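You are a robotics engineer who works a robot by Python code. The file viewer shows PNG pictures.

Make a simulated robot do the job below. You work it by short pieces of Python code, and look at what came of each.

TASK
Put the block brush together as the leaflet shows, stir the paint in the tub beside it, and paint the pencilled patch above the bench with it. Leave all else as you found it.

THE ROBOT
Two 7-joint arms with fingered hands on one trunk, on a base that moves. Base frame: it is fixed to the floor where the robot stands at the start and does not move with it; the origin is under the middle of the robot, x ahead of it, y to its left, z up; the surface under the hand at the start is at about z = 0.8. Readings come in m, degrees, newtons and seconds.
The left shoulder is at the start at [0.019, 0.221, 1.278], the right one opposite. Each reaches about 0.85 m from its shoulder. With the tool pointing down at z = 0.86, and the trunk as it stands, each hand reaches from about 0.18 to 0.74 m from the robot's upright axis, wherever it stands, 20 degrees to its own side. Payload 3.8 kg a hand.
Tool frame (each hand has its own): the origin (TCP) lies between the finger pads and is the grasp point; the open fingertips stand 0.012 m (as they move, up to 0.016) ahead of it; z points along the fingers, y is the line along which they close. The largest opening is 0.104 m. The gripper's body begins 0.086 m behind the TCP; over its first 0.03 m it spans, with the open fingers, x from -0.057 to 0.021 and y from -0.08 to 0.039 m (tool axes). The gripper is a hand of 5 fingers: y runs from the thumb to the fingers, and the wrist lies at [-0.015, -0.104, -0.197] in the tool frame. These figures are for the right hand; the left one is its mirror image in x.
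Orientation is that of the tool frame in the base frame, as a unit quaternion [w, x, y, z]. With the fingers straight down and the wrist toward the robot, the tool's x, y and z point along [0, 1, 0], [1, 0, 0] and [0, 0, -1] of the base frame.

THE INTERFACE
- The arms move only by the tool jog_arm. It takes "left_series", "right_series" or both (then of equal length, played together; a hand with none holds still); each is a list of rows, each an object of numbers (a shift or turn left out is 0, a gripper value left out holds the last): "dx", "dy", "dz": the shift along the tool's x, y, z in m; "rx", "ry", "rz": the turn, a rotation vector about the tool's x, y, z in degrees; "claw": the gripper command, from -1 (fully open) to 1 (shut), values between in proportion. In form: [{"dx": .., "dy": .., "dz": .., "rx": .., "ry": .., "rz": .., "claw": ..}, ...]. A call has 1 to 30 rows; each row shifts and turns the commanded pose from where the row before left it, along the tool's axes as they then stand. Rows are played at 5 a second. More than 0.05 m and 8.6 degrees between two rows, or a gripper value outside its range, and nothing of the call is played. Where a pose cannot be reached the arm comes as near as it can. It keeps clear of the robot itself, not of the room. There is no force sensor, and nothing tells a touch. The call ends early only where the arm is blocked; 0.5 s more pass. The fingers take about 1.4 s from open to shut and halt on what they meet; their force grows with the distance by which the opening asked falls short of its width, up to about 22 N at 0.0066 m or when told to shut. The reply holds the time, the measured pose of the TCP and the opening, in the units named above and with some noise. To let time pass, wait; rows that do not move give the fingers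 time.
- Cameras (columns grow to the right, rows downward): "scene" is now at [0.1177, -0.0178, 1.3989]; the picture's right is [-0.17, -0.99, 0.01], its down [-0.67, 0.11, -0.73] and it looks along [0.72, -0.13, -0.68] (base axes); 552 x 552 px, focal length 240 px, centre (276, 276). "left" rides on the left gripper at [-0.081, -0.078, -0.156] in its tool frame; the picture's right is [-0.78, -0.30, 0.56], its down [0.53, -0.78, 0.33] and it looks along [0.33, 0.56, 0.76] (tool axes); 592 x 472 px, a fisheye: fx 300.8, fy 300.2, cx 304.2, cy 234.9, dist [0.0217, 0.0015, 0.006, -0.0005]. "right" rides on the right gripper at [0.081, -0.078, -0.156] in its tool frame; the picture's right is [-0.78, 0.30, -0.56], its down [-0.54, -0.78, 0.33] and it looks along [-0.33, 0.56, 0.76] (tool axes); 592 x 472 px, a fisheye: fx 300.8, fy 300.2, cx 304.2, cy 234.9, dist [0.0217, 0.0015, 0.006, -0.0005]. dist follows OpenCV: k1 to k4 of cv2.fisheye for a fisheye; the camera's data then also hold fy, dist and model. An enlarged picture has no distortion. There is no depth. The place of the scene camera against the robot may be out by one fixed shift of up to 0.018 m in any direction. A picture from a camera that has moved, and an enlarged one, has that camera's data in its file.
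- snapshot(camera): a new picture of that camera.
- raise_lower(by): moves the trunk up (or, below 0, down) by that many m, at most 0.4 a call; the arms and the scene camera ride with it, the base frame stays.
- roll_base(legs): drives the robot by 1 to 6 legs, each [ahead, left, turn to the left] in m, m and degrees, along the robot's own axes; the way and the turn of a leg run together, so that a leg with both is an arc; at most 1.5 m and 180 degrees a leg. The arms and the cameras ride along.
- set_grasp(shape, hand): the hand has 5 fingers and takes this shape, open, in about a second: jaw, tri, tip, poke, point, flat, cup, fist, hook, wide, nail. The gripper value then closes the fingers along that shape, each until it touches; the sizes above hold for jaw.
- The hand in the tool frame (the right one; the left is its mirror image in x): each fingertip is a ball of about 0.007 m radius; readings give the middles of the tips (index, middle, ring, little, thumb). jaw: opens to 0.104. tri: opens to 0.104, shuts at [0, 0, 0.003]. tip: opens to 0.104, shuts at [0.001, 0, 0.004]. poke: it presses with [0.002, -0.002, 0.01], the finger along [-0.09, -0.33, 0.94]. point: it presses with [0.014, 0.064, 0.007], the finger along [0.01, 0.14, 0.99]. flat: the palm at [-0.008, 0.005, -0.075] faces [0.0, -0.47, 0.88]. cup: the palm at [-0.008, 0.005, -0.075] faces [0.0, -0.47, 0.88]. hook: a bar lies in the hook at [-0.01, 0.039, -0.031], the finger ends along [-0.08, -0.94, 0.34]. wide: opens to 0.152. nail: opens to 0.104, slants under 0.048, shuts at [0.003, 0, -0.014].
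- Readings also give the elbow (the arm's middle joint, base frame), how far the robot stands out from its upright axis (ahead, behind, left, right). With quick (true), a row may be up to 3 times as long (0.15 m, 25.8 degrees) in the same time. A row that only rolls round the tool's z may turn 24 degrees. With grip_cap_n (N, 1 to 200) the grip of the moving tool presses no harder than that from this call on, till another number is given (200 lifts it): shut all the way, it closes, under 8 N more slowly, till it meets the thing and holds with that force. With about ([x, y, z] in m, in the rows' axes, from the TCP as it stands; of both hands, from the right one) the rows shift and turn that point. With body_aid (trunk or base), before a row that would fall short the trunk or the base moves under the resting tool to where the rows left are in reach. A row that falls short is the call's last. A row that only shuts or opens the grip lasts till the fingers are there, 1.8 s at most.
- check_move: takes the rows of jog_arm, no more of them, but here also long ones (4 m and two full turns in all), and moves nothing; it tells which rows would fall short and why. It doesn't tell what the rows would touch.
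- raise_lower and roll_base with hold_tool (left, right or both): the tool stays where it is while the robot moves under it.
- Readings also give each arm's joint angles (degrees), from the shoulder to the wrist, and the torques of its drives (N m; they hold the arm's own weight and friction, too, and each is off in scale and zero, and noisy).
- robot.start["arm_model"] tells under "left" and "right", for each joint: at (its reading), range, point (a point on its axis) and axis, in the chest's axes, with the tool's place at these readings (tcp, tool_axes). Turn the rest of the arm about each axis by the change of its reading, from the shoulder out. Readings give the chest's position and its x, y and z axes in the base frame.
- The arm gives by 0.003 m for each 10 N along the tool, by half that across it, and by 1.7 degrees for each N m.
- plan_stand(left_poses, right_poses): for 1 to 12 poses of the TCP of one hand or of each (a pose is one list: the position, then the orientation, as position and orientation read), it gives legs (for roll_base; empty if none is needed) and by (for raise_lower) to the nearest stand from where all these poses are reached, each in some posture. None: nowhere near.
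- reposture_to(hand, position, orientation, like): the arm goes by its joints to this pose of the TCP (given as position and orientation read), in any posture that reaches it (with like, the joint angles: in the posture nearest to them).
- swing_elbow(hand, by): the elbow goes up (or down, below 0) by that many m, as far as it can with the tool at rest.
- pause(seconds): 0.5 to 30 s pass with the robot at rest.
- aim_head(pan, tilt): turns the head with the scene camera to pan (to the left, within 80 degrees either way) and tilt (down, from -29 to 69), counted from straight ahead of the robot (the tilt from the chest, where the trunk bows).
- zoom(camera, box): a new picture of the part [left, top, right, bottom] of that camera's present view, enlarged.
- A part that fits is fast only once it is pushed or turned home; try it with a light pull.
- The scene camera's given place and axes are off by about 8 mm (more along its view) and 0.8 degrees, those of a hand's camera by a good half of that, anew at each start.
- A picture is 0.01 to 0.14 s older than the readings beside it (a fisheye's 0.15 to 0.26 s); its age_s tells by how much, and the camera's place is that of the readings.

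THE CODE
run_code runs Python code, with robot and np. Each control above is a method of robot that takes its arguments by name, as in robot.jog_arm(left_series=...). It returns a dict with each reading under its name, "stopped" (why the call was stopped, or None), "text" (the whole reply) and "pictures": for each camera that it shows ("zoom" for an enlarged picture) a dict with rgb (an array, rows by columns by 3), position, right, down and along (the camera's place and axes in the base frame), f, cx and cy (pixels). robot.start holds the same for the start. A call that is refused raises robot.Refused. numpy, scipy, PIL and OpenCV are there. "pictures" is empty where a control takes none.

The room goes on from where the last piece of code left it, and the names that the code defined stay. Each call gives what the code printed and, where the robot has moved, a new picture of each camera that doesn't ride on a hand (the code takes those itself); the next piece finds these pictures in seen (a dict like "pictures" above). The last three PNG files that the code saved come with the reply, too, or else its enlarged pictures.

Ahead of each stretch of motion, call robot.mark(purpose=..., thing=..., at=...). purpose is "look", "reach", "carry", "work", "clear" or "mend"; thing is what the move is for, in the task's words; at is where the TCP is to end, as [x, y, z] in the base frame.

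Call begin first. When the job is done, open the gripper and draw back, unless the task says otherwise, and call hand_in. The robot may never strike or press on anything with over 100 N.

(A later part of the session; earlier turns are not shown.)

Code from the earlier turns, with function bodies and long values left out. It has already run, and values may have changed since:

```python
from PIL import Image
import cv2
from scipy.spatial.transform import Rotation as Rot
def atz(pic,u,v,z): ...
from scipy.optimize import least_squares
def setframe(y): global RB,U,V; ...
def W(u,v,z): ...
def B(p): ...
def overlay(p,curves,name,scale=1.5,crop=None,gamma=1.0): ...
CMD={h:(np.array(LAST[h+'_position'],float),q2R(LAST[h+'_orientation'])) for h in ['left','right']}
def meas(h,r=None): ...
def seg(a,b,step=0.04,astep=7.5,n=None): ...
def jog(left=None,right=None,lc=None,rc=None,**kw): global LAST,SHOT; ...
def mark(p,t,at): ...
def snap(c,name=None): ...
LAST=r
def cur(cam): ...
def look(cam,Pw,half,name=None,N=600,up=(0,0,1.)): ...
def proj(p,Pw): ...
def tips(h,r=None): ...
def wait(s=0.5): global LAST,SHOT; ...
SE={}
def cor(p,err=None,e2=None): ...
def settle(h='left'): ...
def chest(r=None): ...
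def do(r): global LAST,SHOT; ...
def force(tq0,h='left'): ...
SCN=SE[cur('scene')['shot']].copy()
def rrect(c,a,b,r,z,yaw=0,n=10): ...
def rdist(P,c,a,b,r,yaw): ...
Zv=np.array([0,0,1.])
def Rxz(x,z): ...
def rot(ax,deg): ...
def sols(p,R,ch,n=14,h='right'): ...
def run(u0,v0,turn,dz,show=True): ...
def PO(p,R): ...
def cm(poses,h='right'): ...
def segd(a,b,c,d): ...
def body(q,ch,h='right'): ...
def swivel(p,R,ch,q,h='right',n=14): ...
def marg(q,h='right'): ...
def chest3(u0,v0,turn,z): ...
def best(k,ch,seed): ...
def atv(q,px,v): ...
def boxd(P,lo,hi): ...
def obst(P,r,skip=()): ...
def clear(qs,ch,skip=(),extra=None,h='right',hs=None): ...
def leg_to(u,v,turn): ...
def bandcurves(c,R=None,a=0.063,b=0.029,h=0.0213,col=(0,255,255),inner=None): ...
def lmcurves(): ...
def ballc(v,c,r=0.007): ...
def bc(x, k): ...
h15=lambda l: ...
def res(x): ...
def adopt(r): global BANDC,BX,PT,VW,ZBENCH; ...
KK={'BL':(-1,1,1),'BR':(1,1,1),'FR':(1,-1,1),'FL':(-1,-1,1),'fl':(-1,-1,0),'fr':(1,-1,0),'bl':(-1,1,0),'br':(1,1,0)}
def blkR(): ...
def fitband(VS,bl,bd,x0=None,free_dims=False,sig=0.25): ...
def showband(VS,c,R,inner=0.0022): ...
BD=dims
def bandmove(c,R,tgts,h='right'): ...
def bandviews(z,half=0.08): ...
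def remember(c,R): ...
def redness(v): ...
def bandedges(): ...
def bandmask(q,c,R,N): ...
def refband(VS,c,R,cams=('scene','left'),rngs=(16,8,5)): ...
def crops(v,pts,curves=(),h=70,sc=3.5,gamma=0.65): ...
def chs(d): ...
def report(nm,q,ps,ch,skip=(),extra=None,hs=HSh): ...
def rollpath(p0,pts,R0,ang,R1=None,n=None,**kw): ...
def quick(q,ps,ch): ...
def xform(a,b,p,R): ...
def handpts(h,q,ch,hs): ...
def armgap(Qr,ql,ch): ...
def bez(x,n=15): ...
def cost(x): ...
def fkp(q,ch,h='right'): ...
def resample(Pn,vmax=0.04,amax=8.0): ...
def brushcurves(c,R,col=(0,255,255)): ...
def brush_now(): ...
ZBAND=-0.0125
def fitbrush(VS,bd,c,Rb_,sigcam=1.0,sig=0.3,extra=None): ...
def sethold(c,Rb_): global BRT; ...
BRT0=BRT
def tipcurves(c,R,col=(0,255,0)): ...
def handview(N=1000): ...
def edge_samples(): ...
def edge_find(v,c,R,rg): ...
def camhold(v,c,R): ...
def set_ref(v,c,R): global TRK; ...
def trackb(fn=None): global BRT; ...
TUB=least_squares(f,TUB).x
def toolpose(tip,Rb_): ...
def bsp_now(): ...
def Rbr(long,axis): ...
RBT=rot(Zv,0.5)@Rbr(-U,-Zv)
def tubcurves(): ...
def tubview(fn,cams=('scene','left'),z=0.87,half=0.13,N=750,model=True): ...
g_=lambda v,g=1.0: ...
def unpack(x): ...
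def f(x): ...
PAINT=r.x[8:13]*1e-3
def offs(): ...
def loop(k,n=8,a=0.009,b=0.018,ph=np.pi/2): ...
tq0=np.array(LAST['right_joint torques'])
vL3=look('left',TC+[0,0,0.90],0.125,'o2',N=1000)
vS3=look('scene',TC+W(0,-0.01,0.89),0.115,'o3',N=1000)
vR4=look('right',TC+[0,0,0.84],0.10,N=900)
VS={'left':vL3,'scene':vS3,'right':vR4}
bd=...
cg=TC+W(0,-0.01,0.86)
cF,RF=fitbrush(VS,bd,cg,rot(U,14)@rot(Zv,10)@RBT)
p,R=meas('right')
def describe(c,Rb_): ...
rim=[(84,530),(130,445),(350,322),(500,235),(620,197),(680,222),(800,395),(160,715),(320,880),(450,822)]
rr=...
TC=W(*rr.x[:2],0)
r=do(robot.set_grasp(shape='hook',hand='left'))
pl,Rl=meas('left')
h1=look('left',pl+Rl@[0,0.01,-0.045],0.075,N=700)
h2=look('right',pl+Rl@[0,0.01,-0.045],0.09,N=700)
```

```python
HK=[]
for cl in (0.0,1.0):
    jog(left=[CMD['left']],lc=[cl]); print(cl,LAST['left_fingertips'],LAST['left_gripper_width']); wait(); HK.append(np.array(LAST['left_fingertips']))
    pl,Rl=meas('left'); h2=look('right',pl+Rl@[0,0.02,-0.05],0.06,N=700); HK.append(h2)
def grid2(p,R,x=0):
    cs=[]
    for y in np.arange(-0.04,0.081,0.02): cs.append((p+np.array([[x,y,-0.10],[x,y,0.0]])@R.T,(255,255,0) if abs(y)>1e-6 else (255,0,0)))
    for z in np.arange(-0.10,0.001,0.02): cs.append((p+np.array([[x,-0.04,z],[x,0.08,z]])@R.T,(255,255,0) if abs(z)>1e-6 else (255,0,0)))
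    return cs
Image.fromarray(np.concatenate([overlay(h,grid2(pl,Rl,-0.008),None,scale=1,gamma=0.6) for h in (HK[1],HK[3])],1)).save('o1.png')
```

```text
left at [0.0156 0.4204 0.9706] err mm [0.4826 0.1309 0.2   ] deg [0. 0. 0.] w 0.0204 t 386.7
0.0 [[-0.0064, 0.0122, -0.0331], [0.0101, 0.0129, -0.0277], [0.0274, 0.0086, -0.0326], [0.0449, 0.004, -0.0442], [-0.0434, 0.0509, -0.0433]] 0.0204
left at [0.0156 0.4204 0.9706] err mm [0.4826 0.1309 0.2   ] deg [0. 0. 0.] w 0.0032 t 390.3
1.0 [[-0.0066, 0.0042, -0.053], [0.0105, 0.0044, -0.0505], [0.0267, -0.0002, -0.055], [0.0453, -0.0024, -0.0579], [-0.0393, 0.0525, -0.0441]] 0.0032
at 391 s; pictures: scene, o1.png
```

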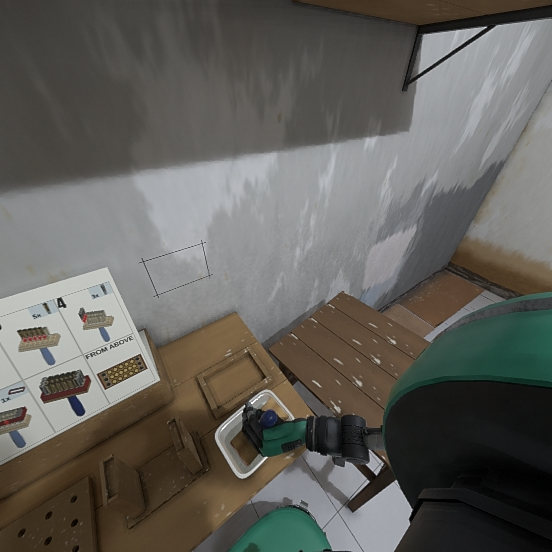

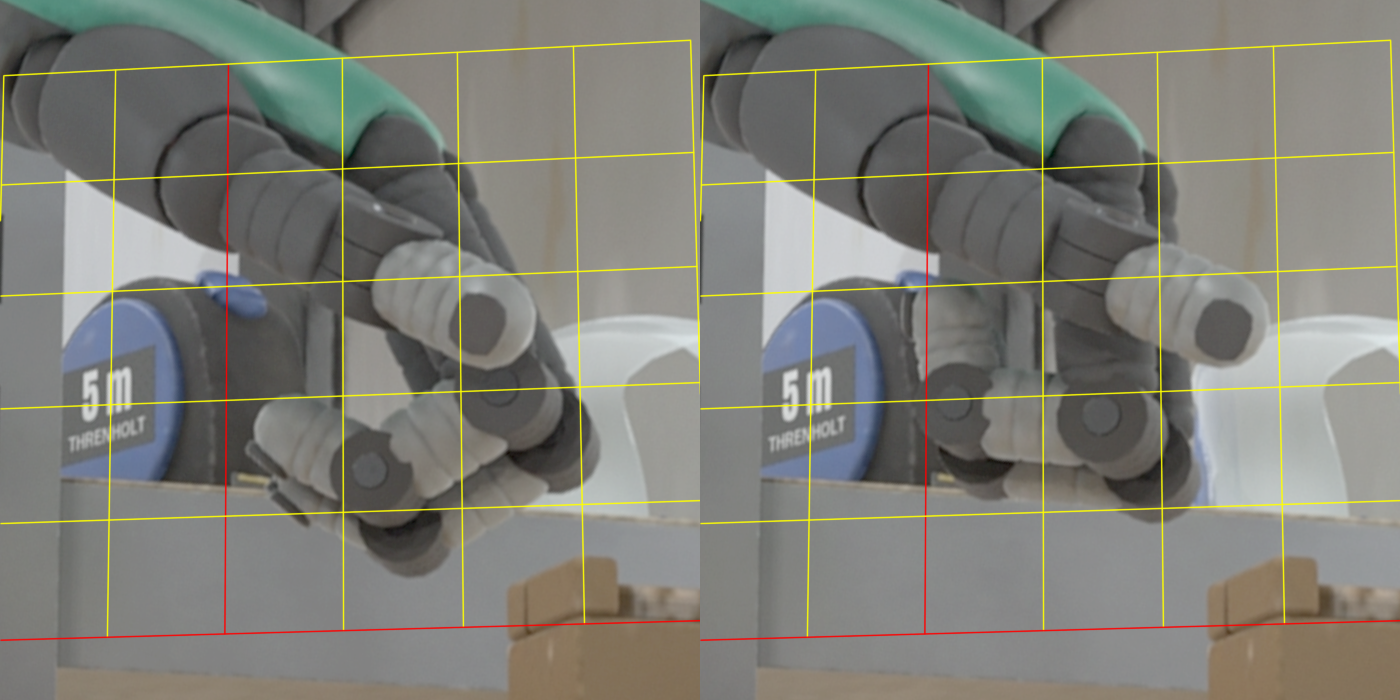

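```python
def des_hold(axis,psi,pt,dist):
    """brush frame in the tool frame: pt lies on the handle, dist from the block's top face"""
    a=np.array(axis,float); a/=np.linalg.norm(a); l=np.array([0,np.cos(np.radians(psi)),-np.sin(np.radians(psi))]); l-=a*(l@a); l/=np.linalg.norm(l)
    return np.array(pt)+a*dist,Rbr(l,a)
print('at the stand',BRT0[1][:,0])
BRT=des_hold([1,0.13,0.10],12,[-0.025,0.003,-0.0595],0.0805)
RBU=rot(Zv,12)@Rbr(-U,-Zv); foot=W(0.4723,0.3887,0.807)
pe,Re=toolpose(foot,RBU); p0,R0=CMD['right']
print(B(pe),B(p0),np.degrees(B(Rot.from_matrix(Re@R0.T).as_rotvec())).round(1))
# handle's path in the tool frame while it is pushed upright
for t in np.linspace(0,1,6):
    p_,R_=seg((p0,R0),(pe,Re),n=5)[int(round(t*5))-1] if t>0 else (p0,R0)
    Rt_=Rot.from_rotvec(Rot.from_matrix(RBU@RF.T).as_rotvec()*t).as_matrix()@RF; piv=cF+RF@[0,-0.007,0.056]; c_=piv-Rt_@[0,-0.007,0.056]
    print(round(t,1),[(R_.T@(c_+Rt_[:,2]*z-p_)*1e3).round(0).tolist() for z in (-0.0235,-0.055,-0.098)])
ps=seg((p0,R0),(pe,Re),n=8); print(cm(ps)); report('up',np.array(LAST['right_joint angles']),ps,chest(),skip=('head',))
```

```text
at the stand [-0.0222  0.994   0.1067]
[0.4792 0.4454 0.9133] [0.4703 0.4039 0.9122] [ 6.6 -3.2 -7.1]
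0.0 [[33.0, 0.0, -28.0], [5.0, -2.0, -42.0], [-34.0, -6.0, -61.0]]
0.2 [[33.0, 3.0, -33.0], [4.0, -0.0, -45.0], [-36.0, -4.0, -61.0]]
0.4 [[32.0, 5.0, -38.0], [3.0, 2.0, -48.0], [-38.0, -3.0, -61.0]]
0.6 [[32.0, 7.0, -43.0], [2.0, 3.0, -51.0], [-40.0, -2.0, -61.0]]
0.8 [[32.0, 9.0, -49.0], [1.0, 5.0, -54.0], [-41.0, -1.0, -61.0]]
1.0 [[31.0, 10.0, -54.0], [0.0, 6.0, -57.0], [-42.0, 1.0, -61.0]]
every row is in reach
right fingertips at the last pose, as now bent (base frame): [[0.593, -0.275, 0.906], [0.594, -0.276, 0.924], [0.593, -0.276, 0.94], [0.582, -0.277, 0.957], [0.593, -0.281, 0.914]]
up     8 [-31.  42. -23. 105.  19.  22. -89.] err 0.000 marg 33 body 0.280 dq 1 {'bench': 0.035, 'tub': 0.029, 'frame': 0.078}
at 391 s; pictures: scene
```

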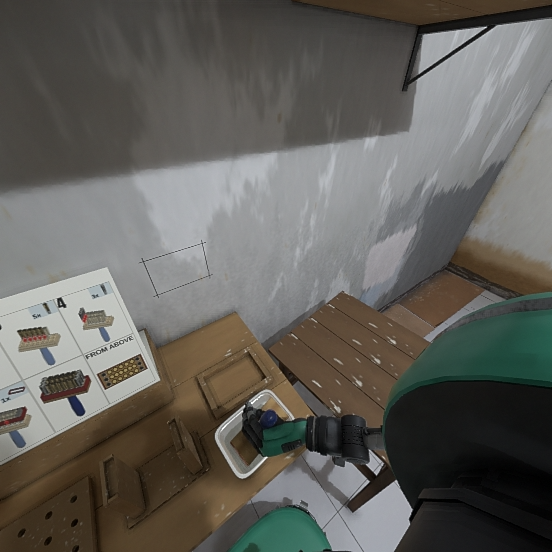

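```python
import inspect
print('cF',B(cF),'RF',[B(RF[:,i]).round(3) for i in range(3)])
print('CMD',B(CMD['right'][0]),[B(CMD['right'][1][:,i]).round(3) for i in range(3)])
print('pe',B(pe),[B(Re[:,i]).round(3) for i in range(3)])
print('BRT',BRT)
for p,R in ps: print(B(p).round(4))
print(LAST['text'])
SE[cur('scene')['shot']]=SCN.copy()
a=look('scene',cF,0.14,'a',N=700); b=look('left',cF,0.14,'b',N=700); c=snap('right','c')
```

```text
cF [0.4751 0.3752 0.8631] RF [array([-0.978, -0.211, -0.002]), array([-0.205,  0.948,  0.242]), array([-0.049,  0.237, -0.97 ])]
CMD [0.4703 0.4039 0.9122] [array([ 0.09 , -0.199, -0.976]), array([-0.989, -0.133, -0.064]), array([-0.117,  0.971, -0.209])]
pe [0.4792 0.4454 0.9133] [array([ 0.128, -0.1  , -0.987]), array([-0.992,  0.   , -0.128]), array([ 0.013,  0.995, -0.099])]
BRT (array([ 0.0544,  0.0133, -0.0516]), array([[-0.1042, -0.1239,  0.9868],
       [ 0.97  ,  0.2063,  0.1283],
       [-0.2195,  0.9706,  0.0987]]))
[0.4714 0.4091 0.9123]
[0.4725 0.4143 0.9125]
[0.4737 0.4195 0.9126]
[0.4748 0.4247 0.9128]
[0.4759 0.4299 0.9129]
[0.477  0.435  0.9131]
[0.4781 0.4402 0.9132]
[0.4792 0.4454 0.9133]
time_s: 390.8
left_position: [0.3964, 0.1409, 0.9706]
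left_orientation: [0.002, 0.744, 0.668, 0.0]
left_gripper_width: 0.0022
left_shape: hook
left_fingertips: [[-0.0077, 0.0039, -0.054], [0.0109, 0.0039, -0.0515], [0.0269, 0.0, -0.0561], [0.0453, -0.0024, -0.0579], [-0.0393, 0.0525, -0.0441]]
left_joint angles: [14.9, 87.5, -50.7, 123.9, 51.7, -26.4, 21.2]
left_joint torques: [9.09, 8.61, 7.44, 2.84, -0.08, 0.76, -0.25]
left_elbow: [0.0135, 0.2215, 1.3301]
right_position: [0.55, -0.2891, 0.9106]
right_orientation: [0.615, -0.217, 0.746, 0.135]
right_gripper_width: 0.0001
right_shape: jaw
right_fingertips: [[0.0059, 0.0061, 0.0038], [-0.0108, 0.0032, 0.0031], [-0.0273, 0.0015, 0.0001], [-0.0436, 0.0017, -0.0119], [-0.0011, 0.0001, 0.0012]]
right_joint angles: [-33.3, 52.3, -26.9, 109.1, 20.0, 23.7, -81.9]
right_joint torques: [2.3, 5.38, 3.56, 6.0, 0.11, 1.07, 0.25]
right_elbow: [0.3131, -0.6888, 1.1859]
trunk travel left (down, up): [-0.429, 0.027]
robot x, y, heading: [0.1898, -0.2558, 24.7]
stands out: [0.41, 0.373, 0.579, 0.524]
chest position: [0.1664, -0.2703, 1.3589]
chest axes: [[0.9078, 0.4194, -0.0027], [-0.4194, 0.9078, 0.0], [0.0025, 0.0011, 1.0]]
head pan, tilt: [-38.0, 39.0]
at 391 s; pictures: a.png, b.png, c.png
```

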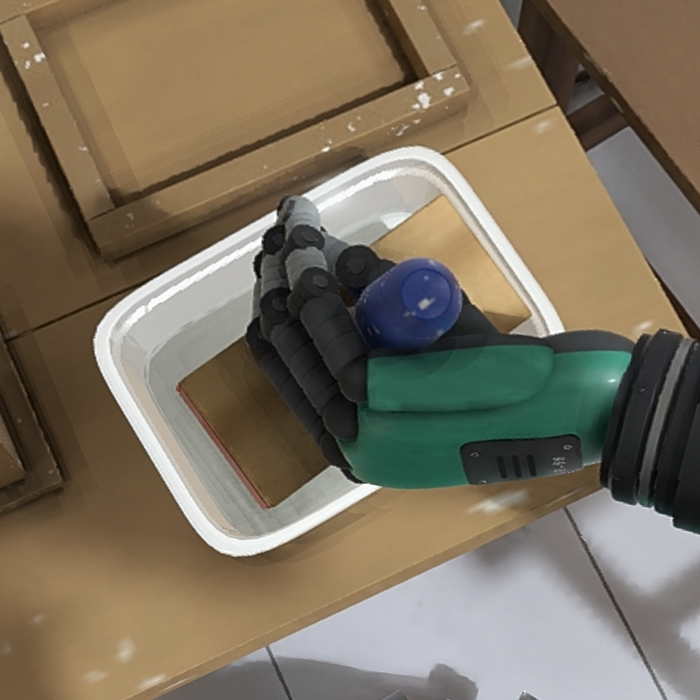

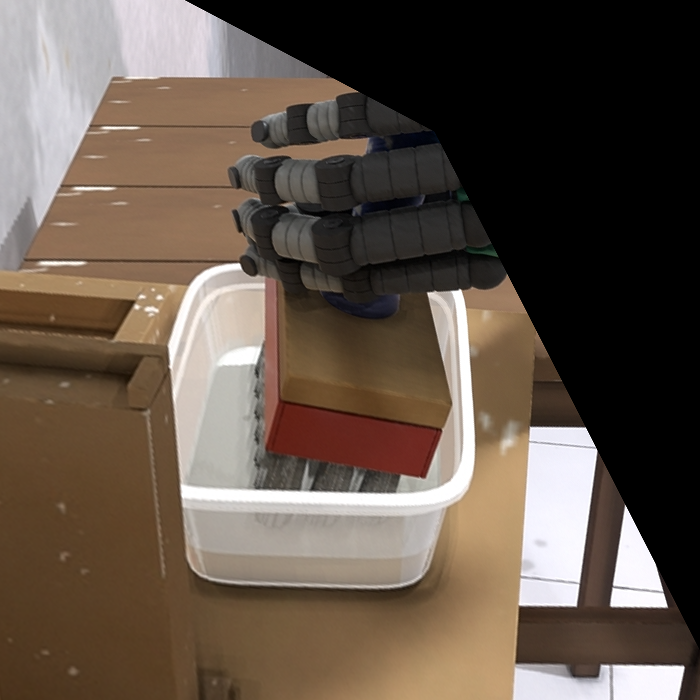

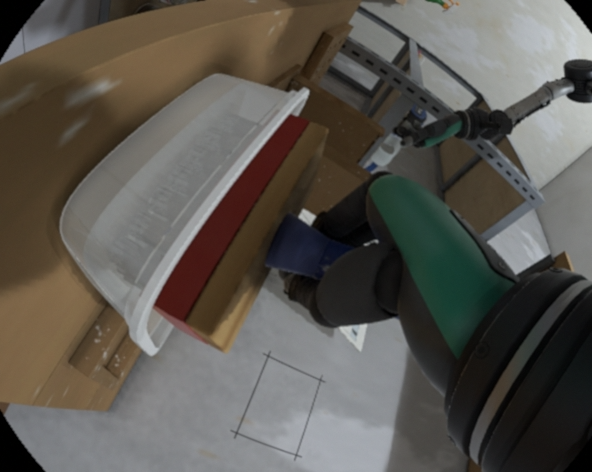

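```python
mark('mend','brush',pe)
r=jog(right=ps)
settle('right')
print(LAST['right_fingertips'])
SE[cur('scene')['shot']]=SCN.copy()
c_,R_=brush_now()
vs=[look('scene',c_,0.14,N=700),look('left',c_,0.14,N=700),look('right',c_,0.14,N=700)]
for v,n in zip(vs,'abc'): overlay(v,tubcurves()+brushcurves(c_,R_),n,scale=1)
```

```text
right at [0.4796 0.4454 0.9131] err mm [ 0.3331 -0.0212 -0.2429] deg [-0.44 -0.22 -0.23] w 0.0001 t 393.0
settled [0.4796 0.4454 0.9134] err [ 0.3331 -0.0212  0.0571] [-0.43 -0.14 -0.15] w 0.0001 tips [0.0059, 0.0061, 0.0038] [-0.0011, 0.0001, 0.0012] q [-31.0, 41.9, -22.8, 105.0, 18.1, 21.3, -88.8]
[[0.0059, 0.0061, 0.0038], [-0.0108, 0.0032, 0.0031], [-0.0271, 0.0019, -0.0002], [-0.0436, 0.0026, -0.0115], [-0.0011, 0.0001, 0.0012]]
at 394 s; pictures: scene, a.png, b.png, c.png
```

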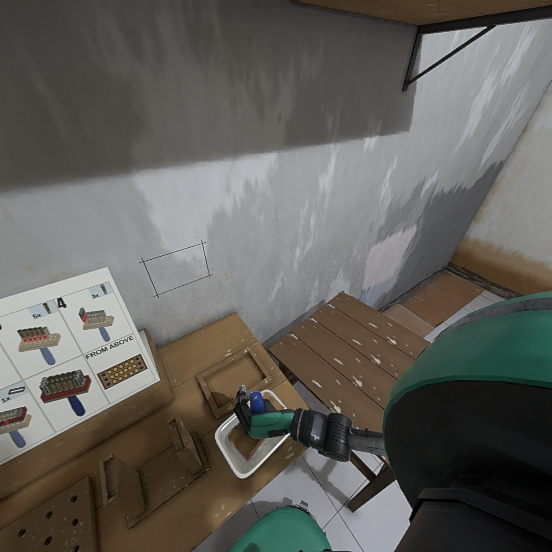

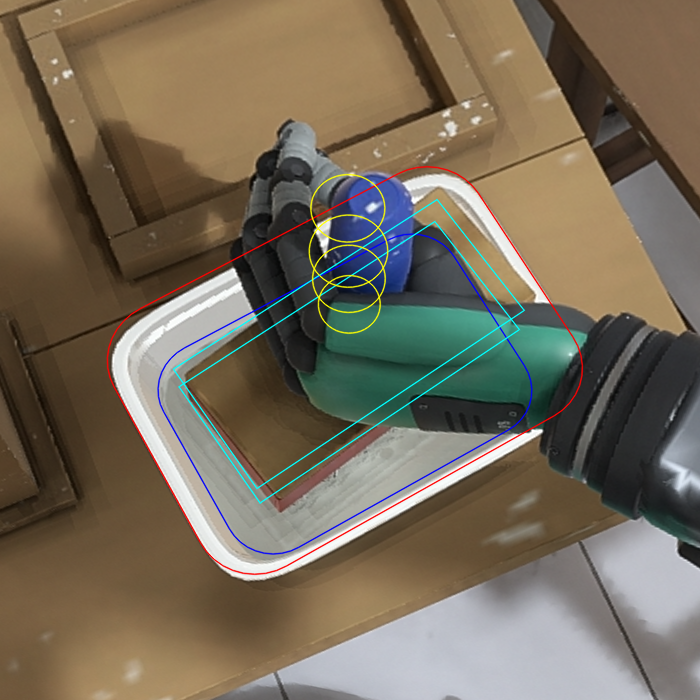

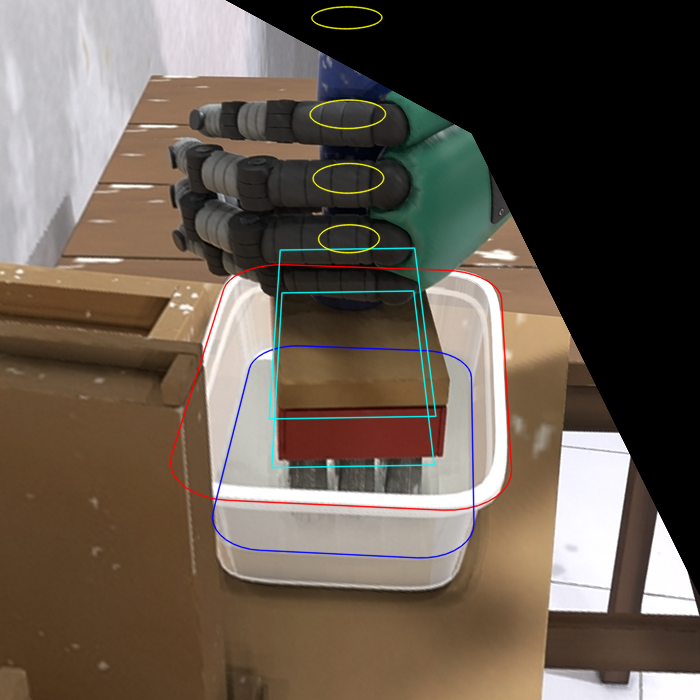

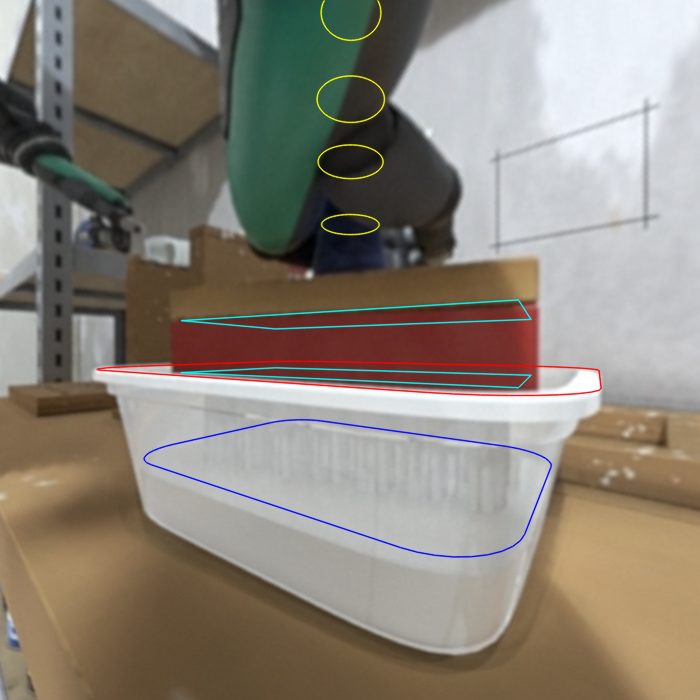

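```python
print(KK,BD,ZBAND)
c_,R_=brush_now()
print(B(c_),[B(R_[:,i]).round(3) for i in range(3)])
SE[cur('scene')['shot']]=SCN.copy()
VS={k:look(k,c_,0.09,N=900) for k in ('scene','left','right')}
def cornerov(v,c,R,name):
    im=overlay(v,[],None,scale=1); q=cor(v)
    for k in KK:
        P=c+R@(np.array(KK[k])*BD+[0,0,ZBAND]); u=proj(q,P)[0]
        cv2.drawMarker(im,tuple(np.round(u).astype(int)),(0,255,0),cv2.MARKER_CROSS,9,1); cv2.putText(im,k,tuple(np.round(u+[4,-4]).astype(int)),cv2.FONT_HERSHEY_SIMPLEX,0.45,(0,255,0),1)
    Image.fromarray(im).save(name+'.png')
for k,n in zip(VS,'abc'): cornerov(VS[k],c_,R_,n)
```

```text
{'BL': (-1, 1, 1), 'BR': (1, 1, 1), 'FR': (1, -1, 1), 'FL': (-1, -1, 1), 'fl': (-1, -1, 0), 'fr': (1, -1, 0), 'bl': (-1, 1, 0), 'br': (1, 1, 0), 'kbl': (-0.99, 0.985, -0.5), 'kbr': (0.99, 0.985, -0.5), 'kfl': (-0.99, -0.985, -0.5), 'kfr': (0.99, -0.985, -0.5)} [0.0636 0.0294 0.0216] -0.0125
[0.4726 0.3883 0.8635] [array([-0.979, -0.205, -0.001]), array([-0.205,  0.979, -0.008]), array([ 0.002, -0.008, -1.   ])]
at 394 s; pictures: a.png, b.png, c.png
```

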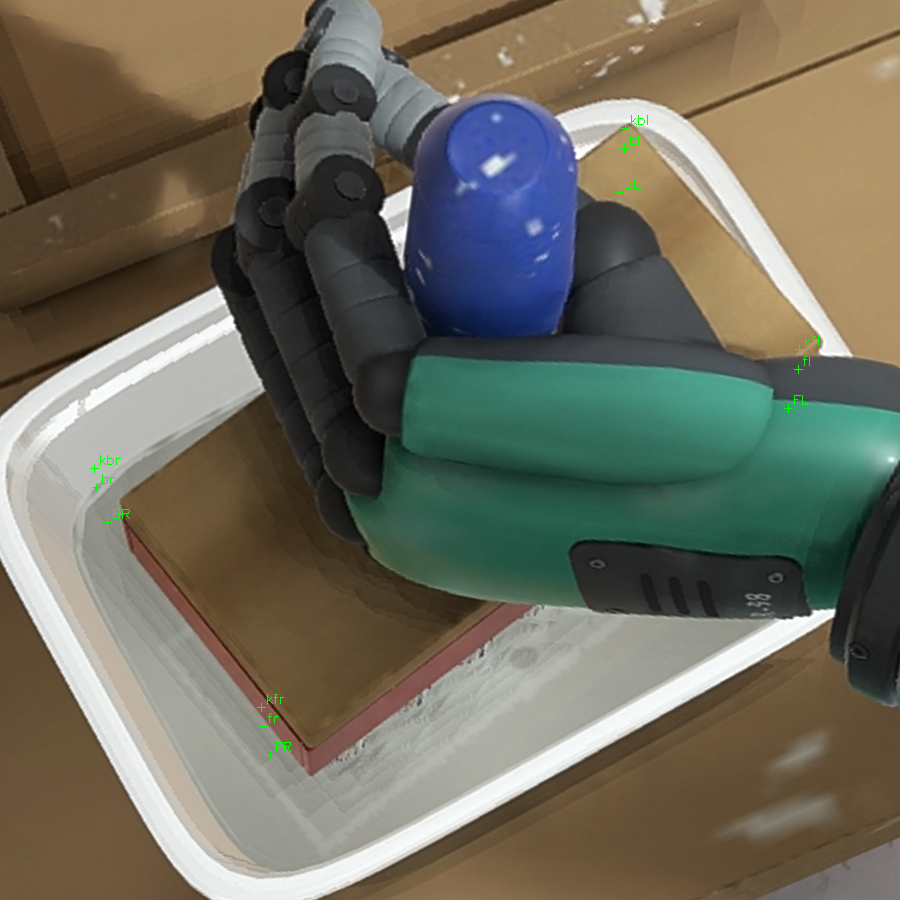

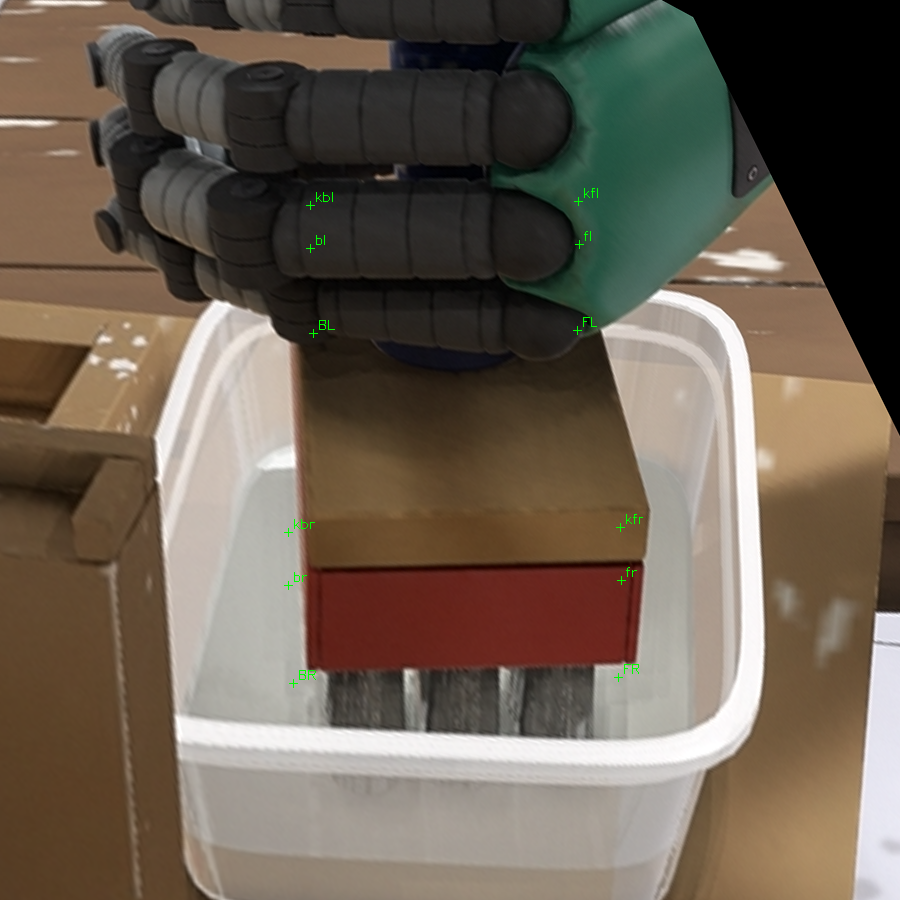

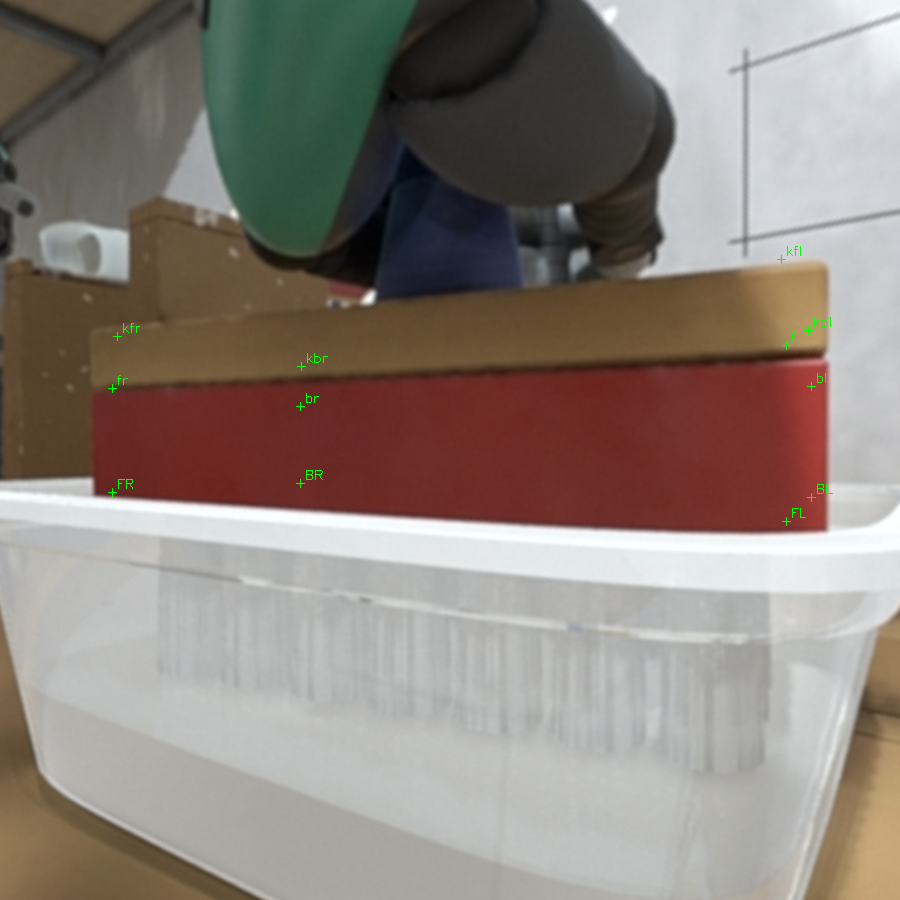

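```python
bd={'scene':{'kbr':(119,506),'kfr':(309,750),'kbl':(631,124),'kfl':(822,343),'FR':(309,778)},
    'left':{'BR':(307,670),'FR':(636,662),'br':(305,568),'fr':(644,560),'kfr':(648,506),'kbr':(306,516)},
    'right':{'kfr':(89,331),'fr':(91,389),'kfl':(829,259),'fl':(829,358)}}
c2,R2=fitbrush(VS,bd,c_,R_)
print([B(R2[:,i]).round(3) for i in range(3)])
p,R=meas('right')
print('in tool',R.T@(c2-p),R.T@R2)
for d in (0.052,0.07,0.0805,0.1,0.12,0.147): print(d,(R.T@(c2-R2[:,2]*d-p)*1e3).round(1))
print('foot',B(c2+R2[:,2]*0.056))
for k,n in zip(VS,'abc'): overlay(VS[k],brushcurves(c2,R2),n,scale=1)
```

```text
brush [0.4738 0.3843 0.8669] moved [ 1.2 -4.   3.4] turned [2.45 0.73 3.98] rms 1.68 sd [1.17 1.21 1.3  0.29 0.35 0.22]
[[-0.6  0.5  1.4 -0.6 -1.1  1.2]
 [ 5.9 -1.  -0.5  2.5  1.1  1.6]
 [ 3.7 -0.2  1.6  0.3  0.4 -0.3]]
[array([-0.962, -0.273,  0.001]), array([-0.273,  0.961,  0.037]), array([-0.011,  0.035, -0.999])]
in tool [ 0.0516  0.0117 -0.0559] [[-0.0969 -0.1746  0.9799]
 [ 0.9532  0.2671  0.1418]
 [-0.2865  0.9477  0.1406]]
0.052 [  0.7   4.3 -63.2]
0.07 [-16.9   1.8 -65.7]
0.0805 [-27.2   0.3 -67.2]
0.1 [-46.3  -2.5 -70. ]
0.12 [-65.9  -5.3 -72.8]
0.147 [-92.4  -9.1 -76.6]
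foot [0.4731 0.3862 0.8109]
at 394 s; pictures: a.png, b.png, c.png
```

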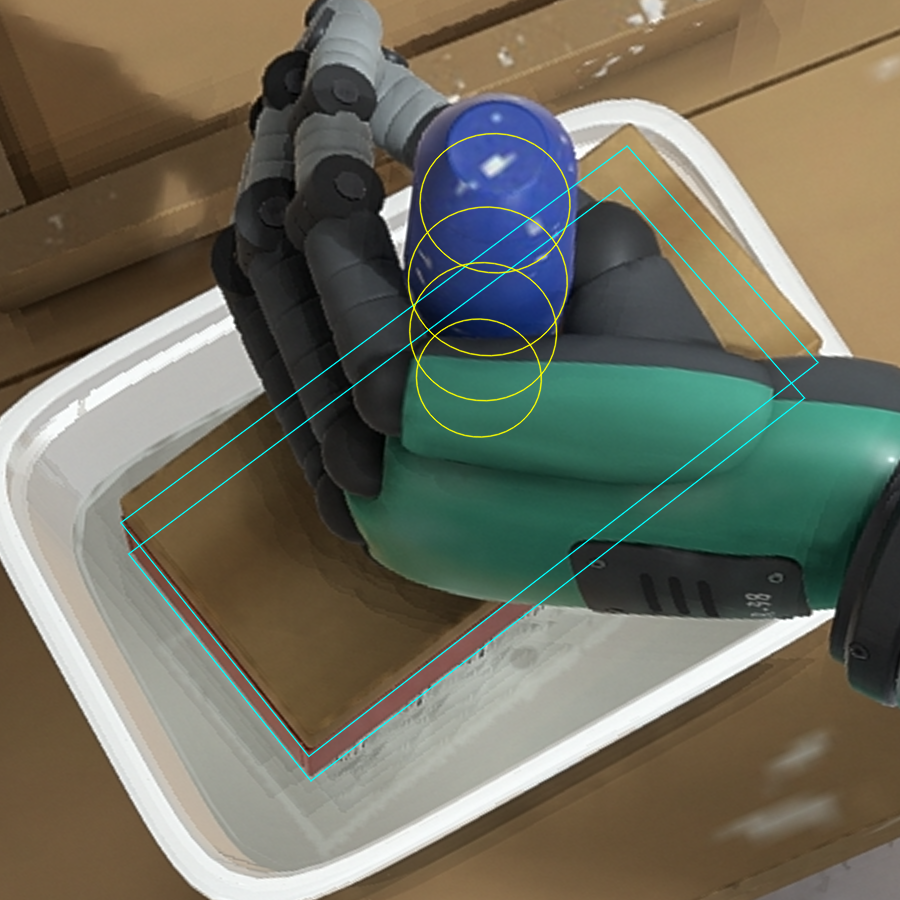

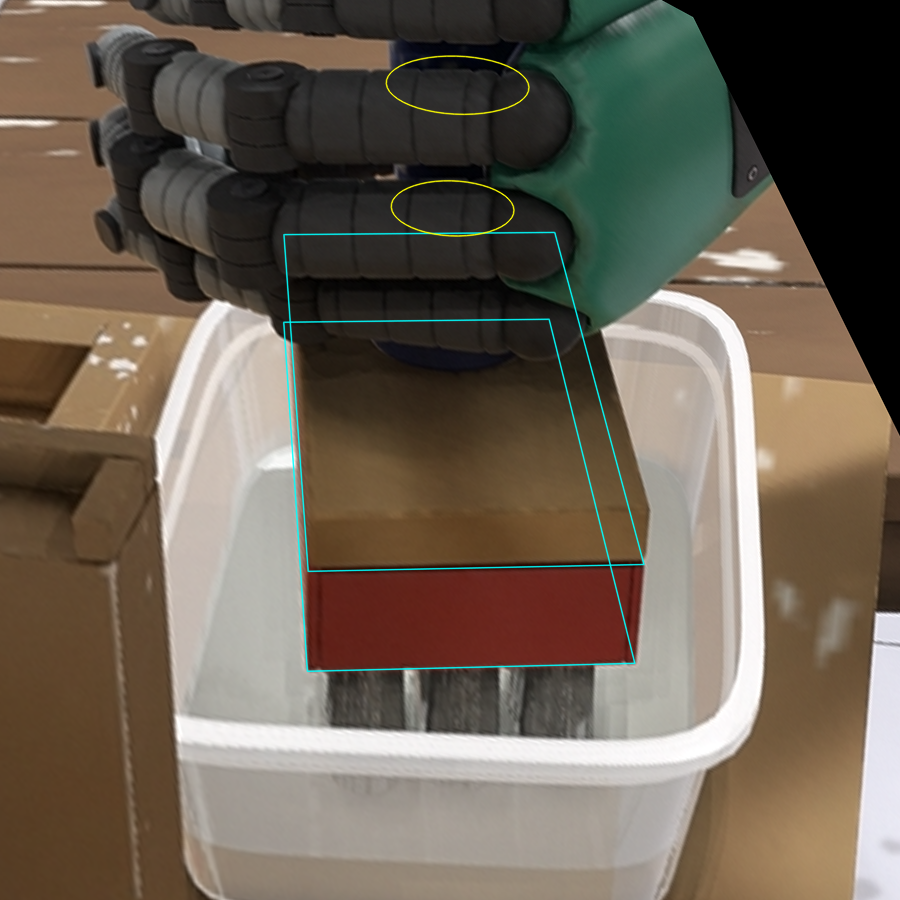

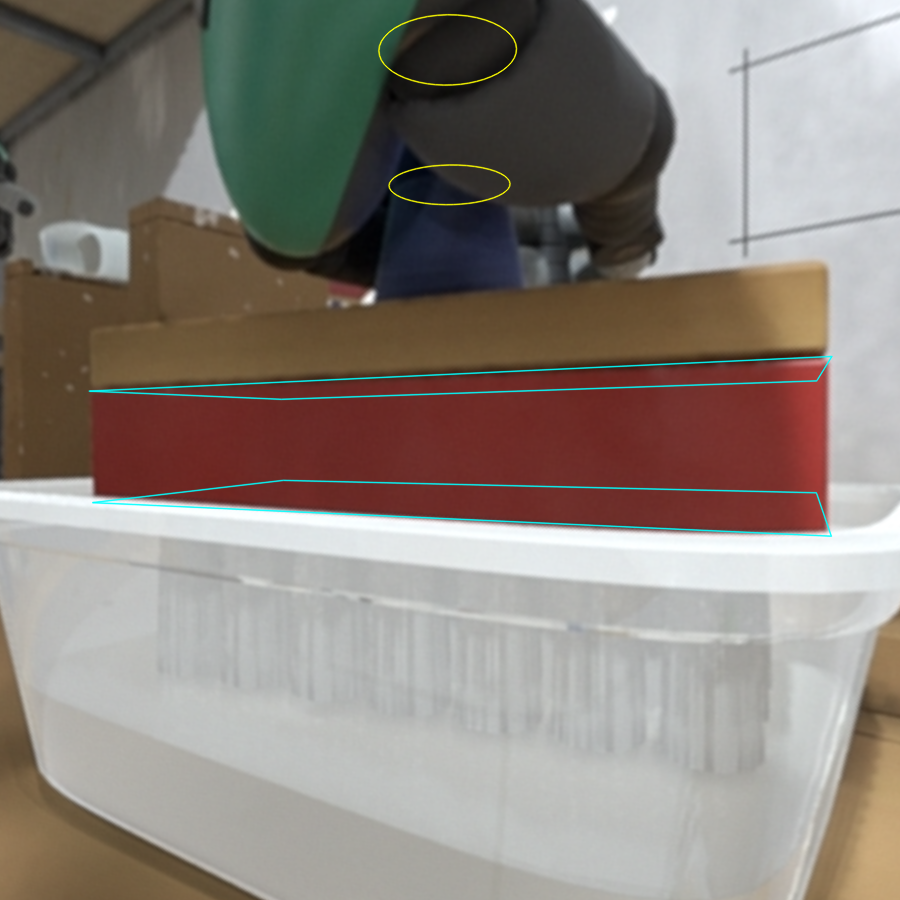

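```python
sethold(c2,R2)
tq0=np.array(LAST['right_joint torques'])
mark('mend','brush',meas('right')[0])
r=do(robot.set_grasp(shape='tip',hand='right'))
settle('right')
print(LAST['right_fingertips'],force(tq0,'right'))
SE[cur('scene')['shot']]=SCN.copy()
c_,R_=brush_now()
VS={k:look(k,c_,0.11,N=900) for k in ('scene','left','right')}
for k,n in zip(VS,'abc'): cornerov(VS[k],c_,R_,n)
```

```text
in tool [ 51.6  11.7 -55.9] axis [0.98  0.142 0.141] neck [  0.2   4.3 -63.3]
settled [0.4798 0.4457 0.9133] err [ 0.5738  0.3136 -0.0429] [-0.29 -0.25 -0.22] w 0.0987 tips [0.0, 0.0578, 0.0028] [0.0003, -0.0596, 0.0009] q [-30.9, 41.9, -22.9, 104.9, 18.1, 21.5, -88.9]
[[0.0, 0.0578, 0.0028], [-0.0092, -0.0039, -0.0469], [-0.0248, -0.008, -0.0542], [-0.0357, -0.0112, -0.0555], [0.0003, -0.0596, 0.0009]] [-1.3471 -0.0344 -0.1645]
at 395 s; pictures: scene, a.png, b.png, c.png
```

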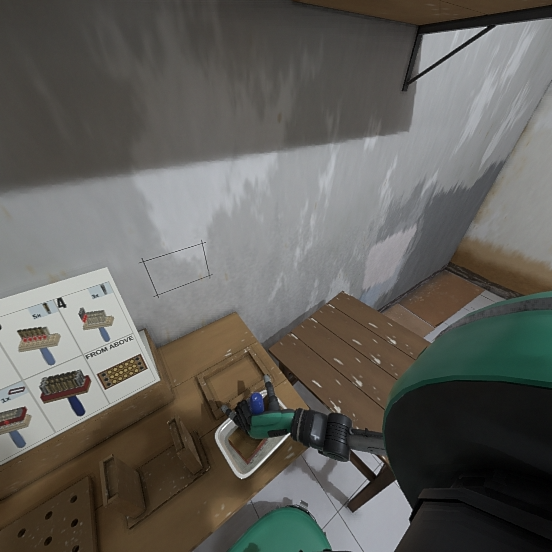

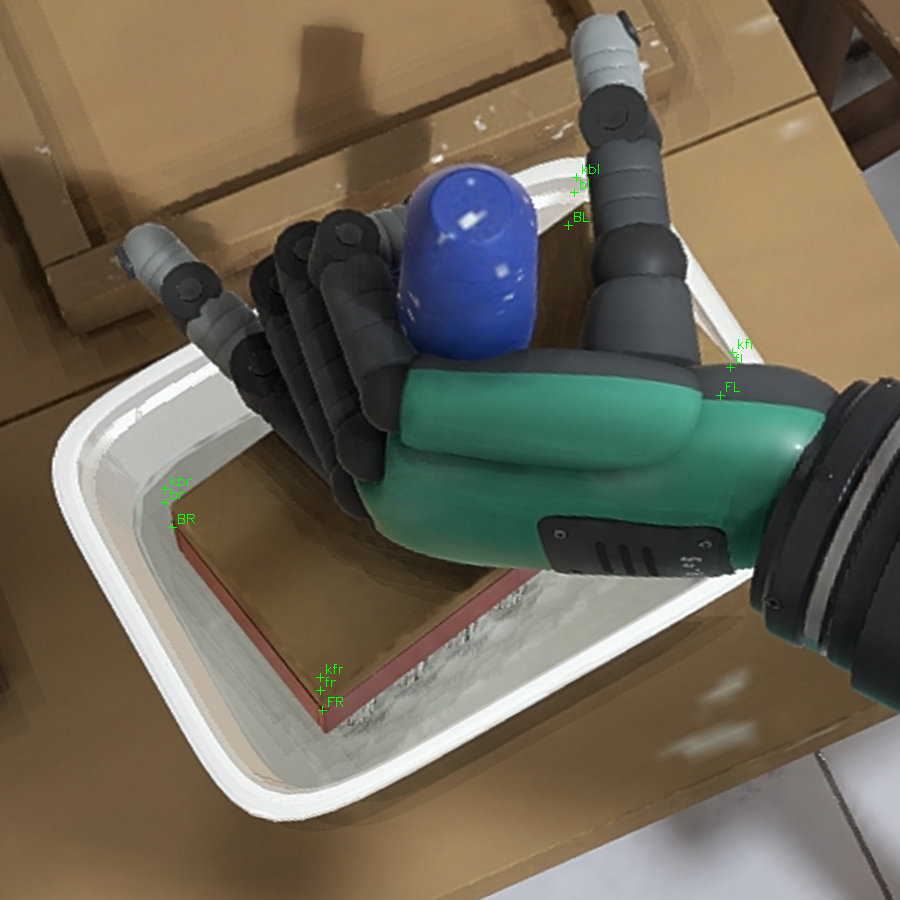

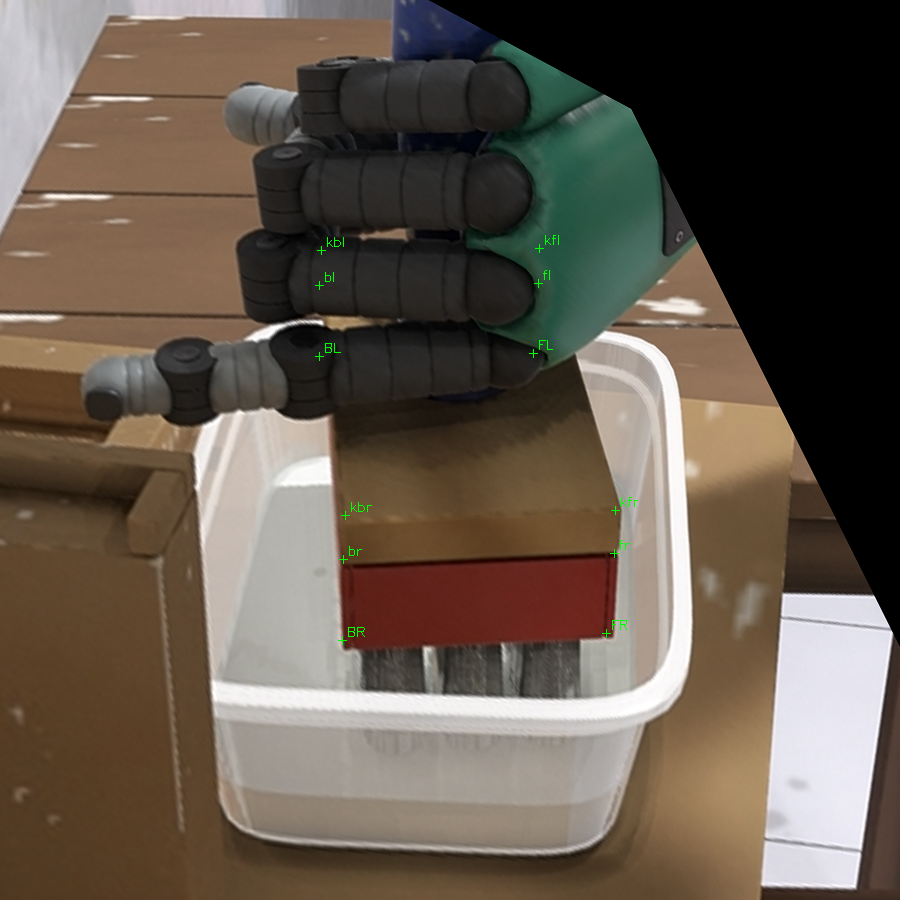

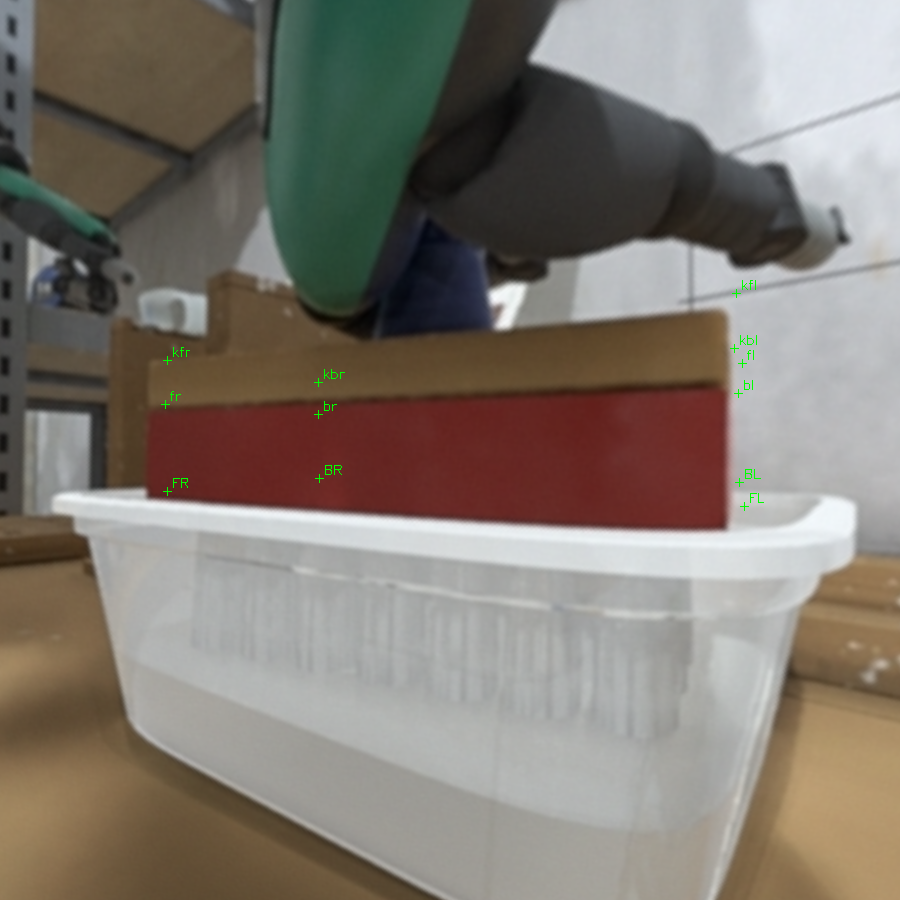

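```python
bd={'scene':{'kbr':(171,506),'kfr':(324,708),'kbl':(585,202),'FR':(326,733)},
    'left':{'BR':(343,649),'FR':(611,638),'br':(340,564),'fr':(617,553),'kfr':(620,509),'kbr':(340,520)},
    'right':{'kfr':(148,362),'fr':(147,408),'kfl':(729,308),'fl':(728,385)}}
c2,R2=fitbrush(VS,bd,c_,R_)
print([B(R2[:,i]).round(3) for i in range(3)])
p,R=meas('right')
print('in tool',R.T@(c2-p),R.T@R2)
for d in (0.052,0.07,0.0805,0.1,0.12,0.147): print(d,(R.T@(c2-R2[:,2]*d-p)*1e3).round(1))
print('foot',B(c2+R2[:,2]*0.056))
for t in tips('right'):
    l=R2.T@(t-c2); print('tip along %.1f radial %.1f'%(l[2]*1e3,np.hypot(l[0],l[1])*1e3))
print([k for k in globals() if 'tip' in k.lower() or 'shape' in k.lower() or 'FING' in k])
for k,n in zip(VS,'abc'): overlay(VS[k],brushcurves(c2,R2),n,scale=1)
```

```text
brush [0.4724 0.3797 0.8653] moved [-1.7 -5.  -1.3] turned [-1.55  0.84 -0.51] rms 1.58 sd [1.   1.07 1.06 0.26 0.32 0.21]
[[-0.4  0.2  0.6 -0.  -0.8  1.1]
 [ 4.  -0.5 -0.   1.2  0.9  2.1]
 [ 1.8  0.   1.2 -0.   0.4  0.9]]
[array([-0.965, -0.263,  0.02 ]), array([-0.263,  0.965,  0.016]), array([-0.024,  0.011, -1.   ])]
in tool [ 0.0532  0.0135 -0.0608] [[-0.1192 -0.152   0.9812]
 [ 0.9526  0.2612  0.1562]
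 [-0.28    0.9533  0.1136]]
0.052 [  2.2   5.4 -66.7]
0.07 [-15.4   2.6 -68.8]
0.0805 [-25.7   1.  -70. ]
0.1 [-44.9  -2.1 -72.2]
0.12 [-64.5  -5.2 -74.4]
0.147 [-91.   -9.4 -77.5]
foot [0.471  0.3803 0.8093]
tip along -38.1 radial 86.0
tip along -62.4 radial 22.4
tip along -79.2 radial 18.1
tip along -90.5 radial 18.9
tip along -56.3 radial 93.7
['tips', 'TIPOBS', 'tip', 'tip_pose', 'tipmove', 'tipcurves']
at 395 s; pictures: a.png, b.png, c.png
```

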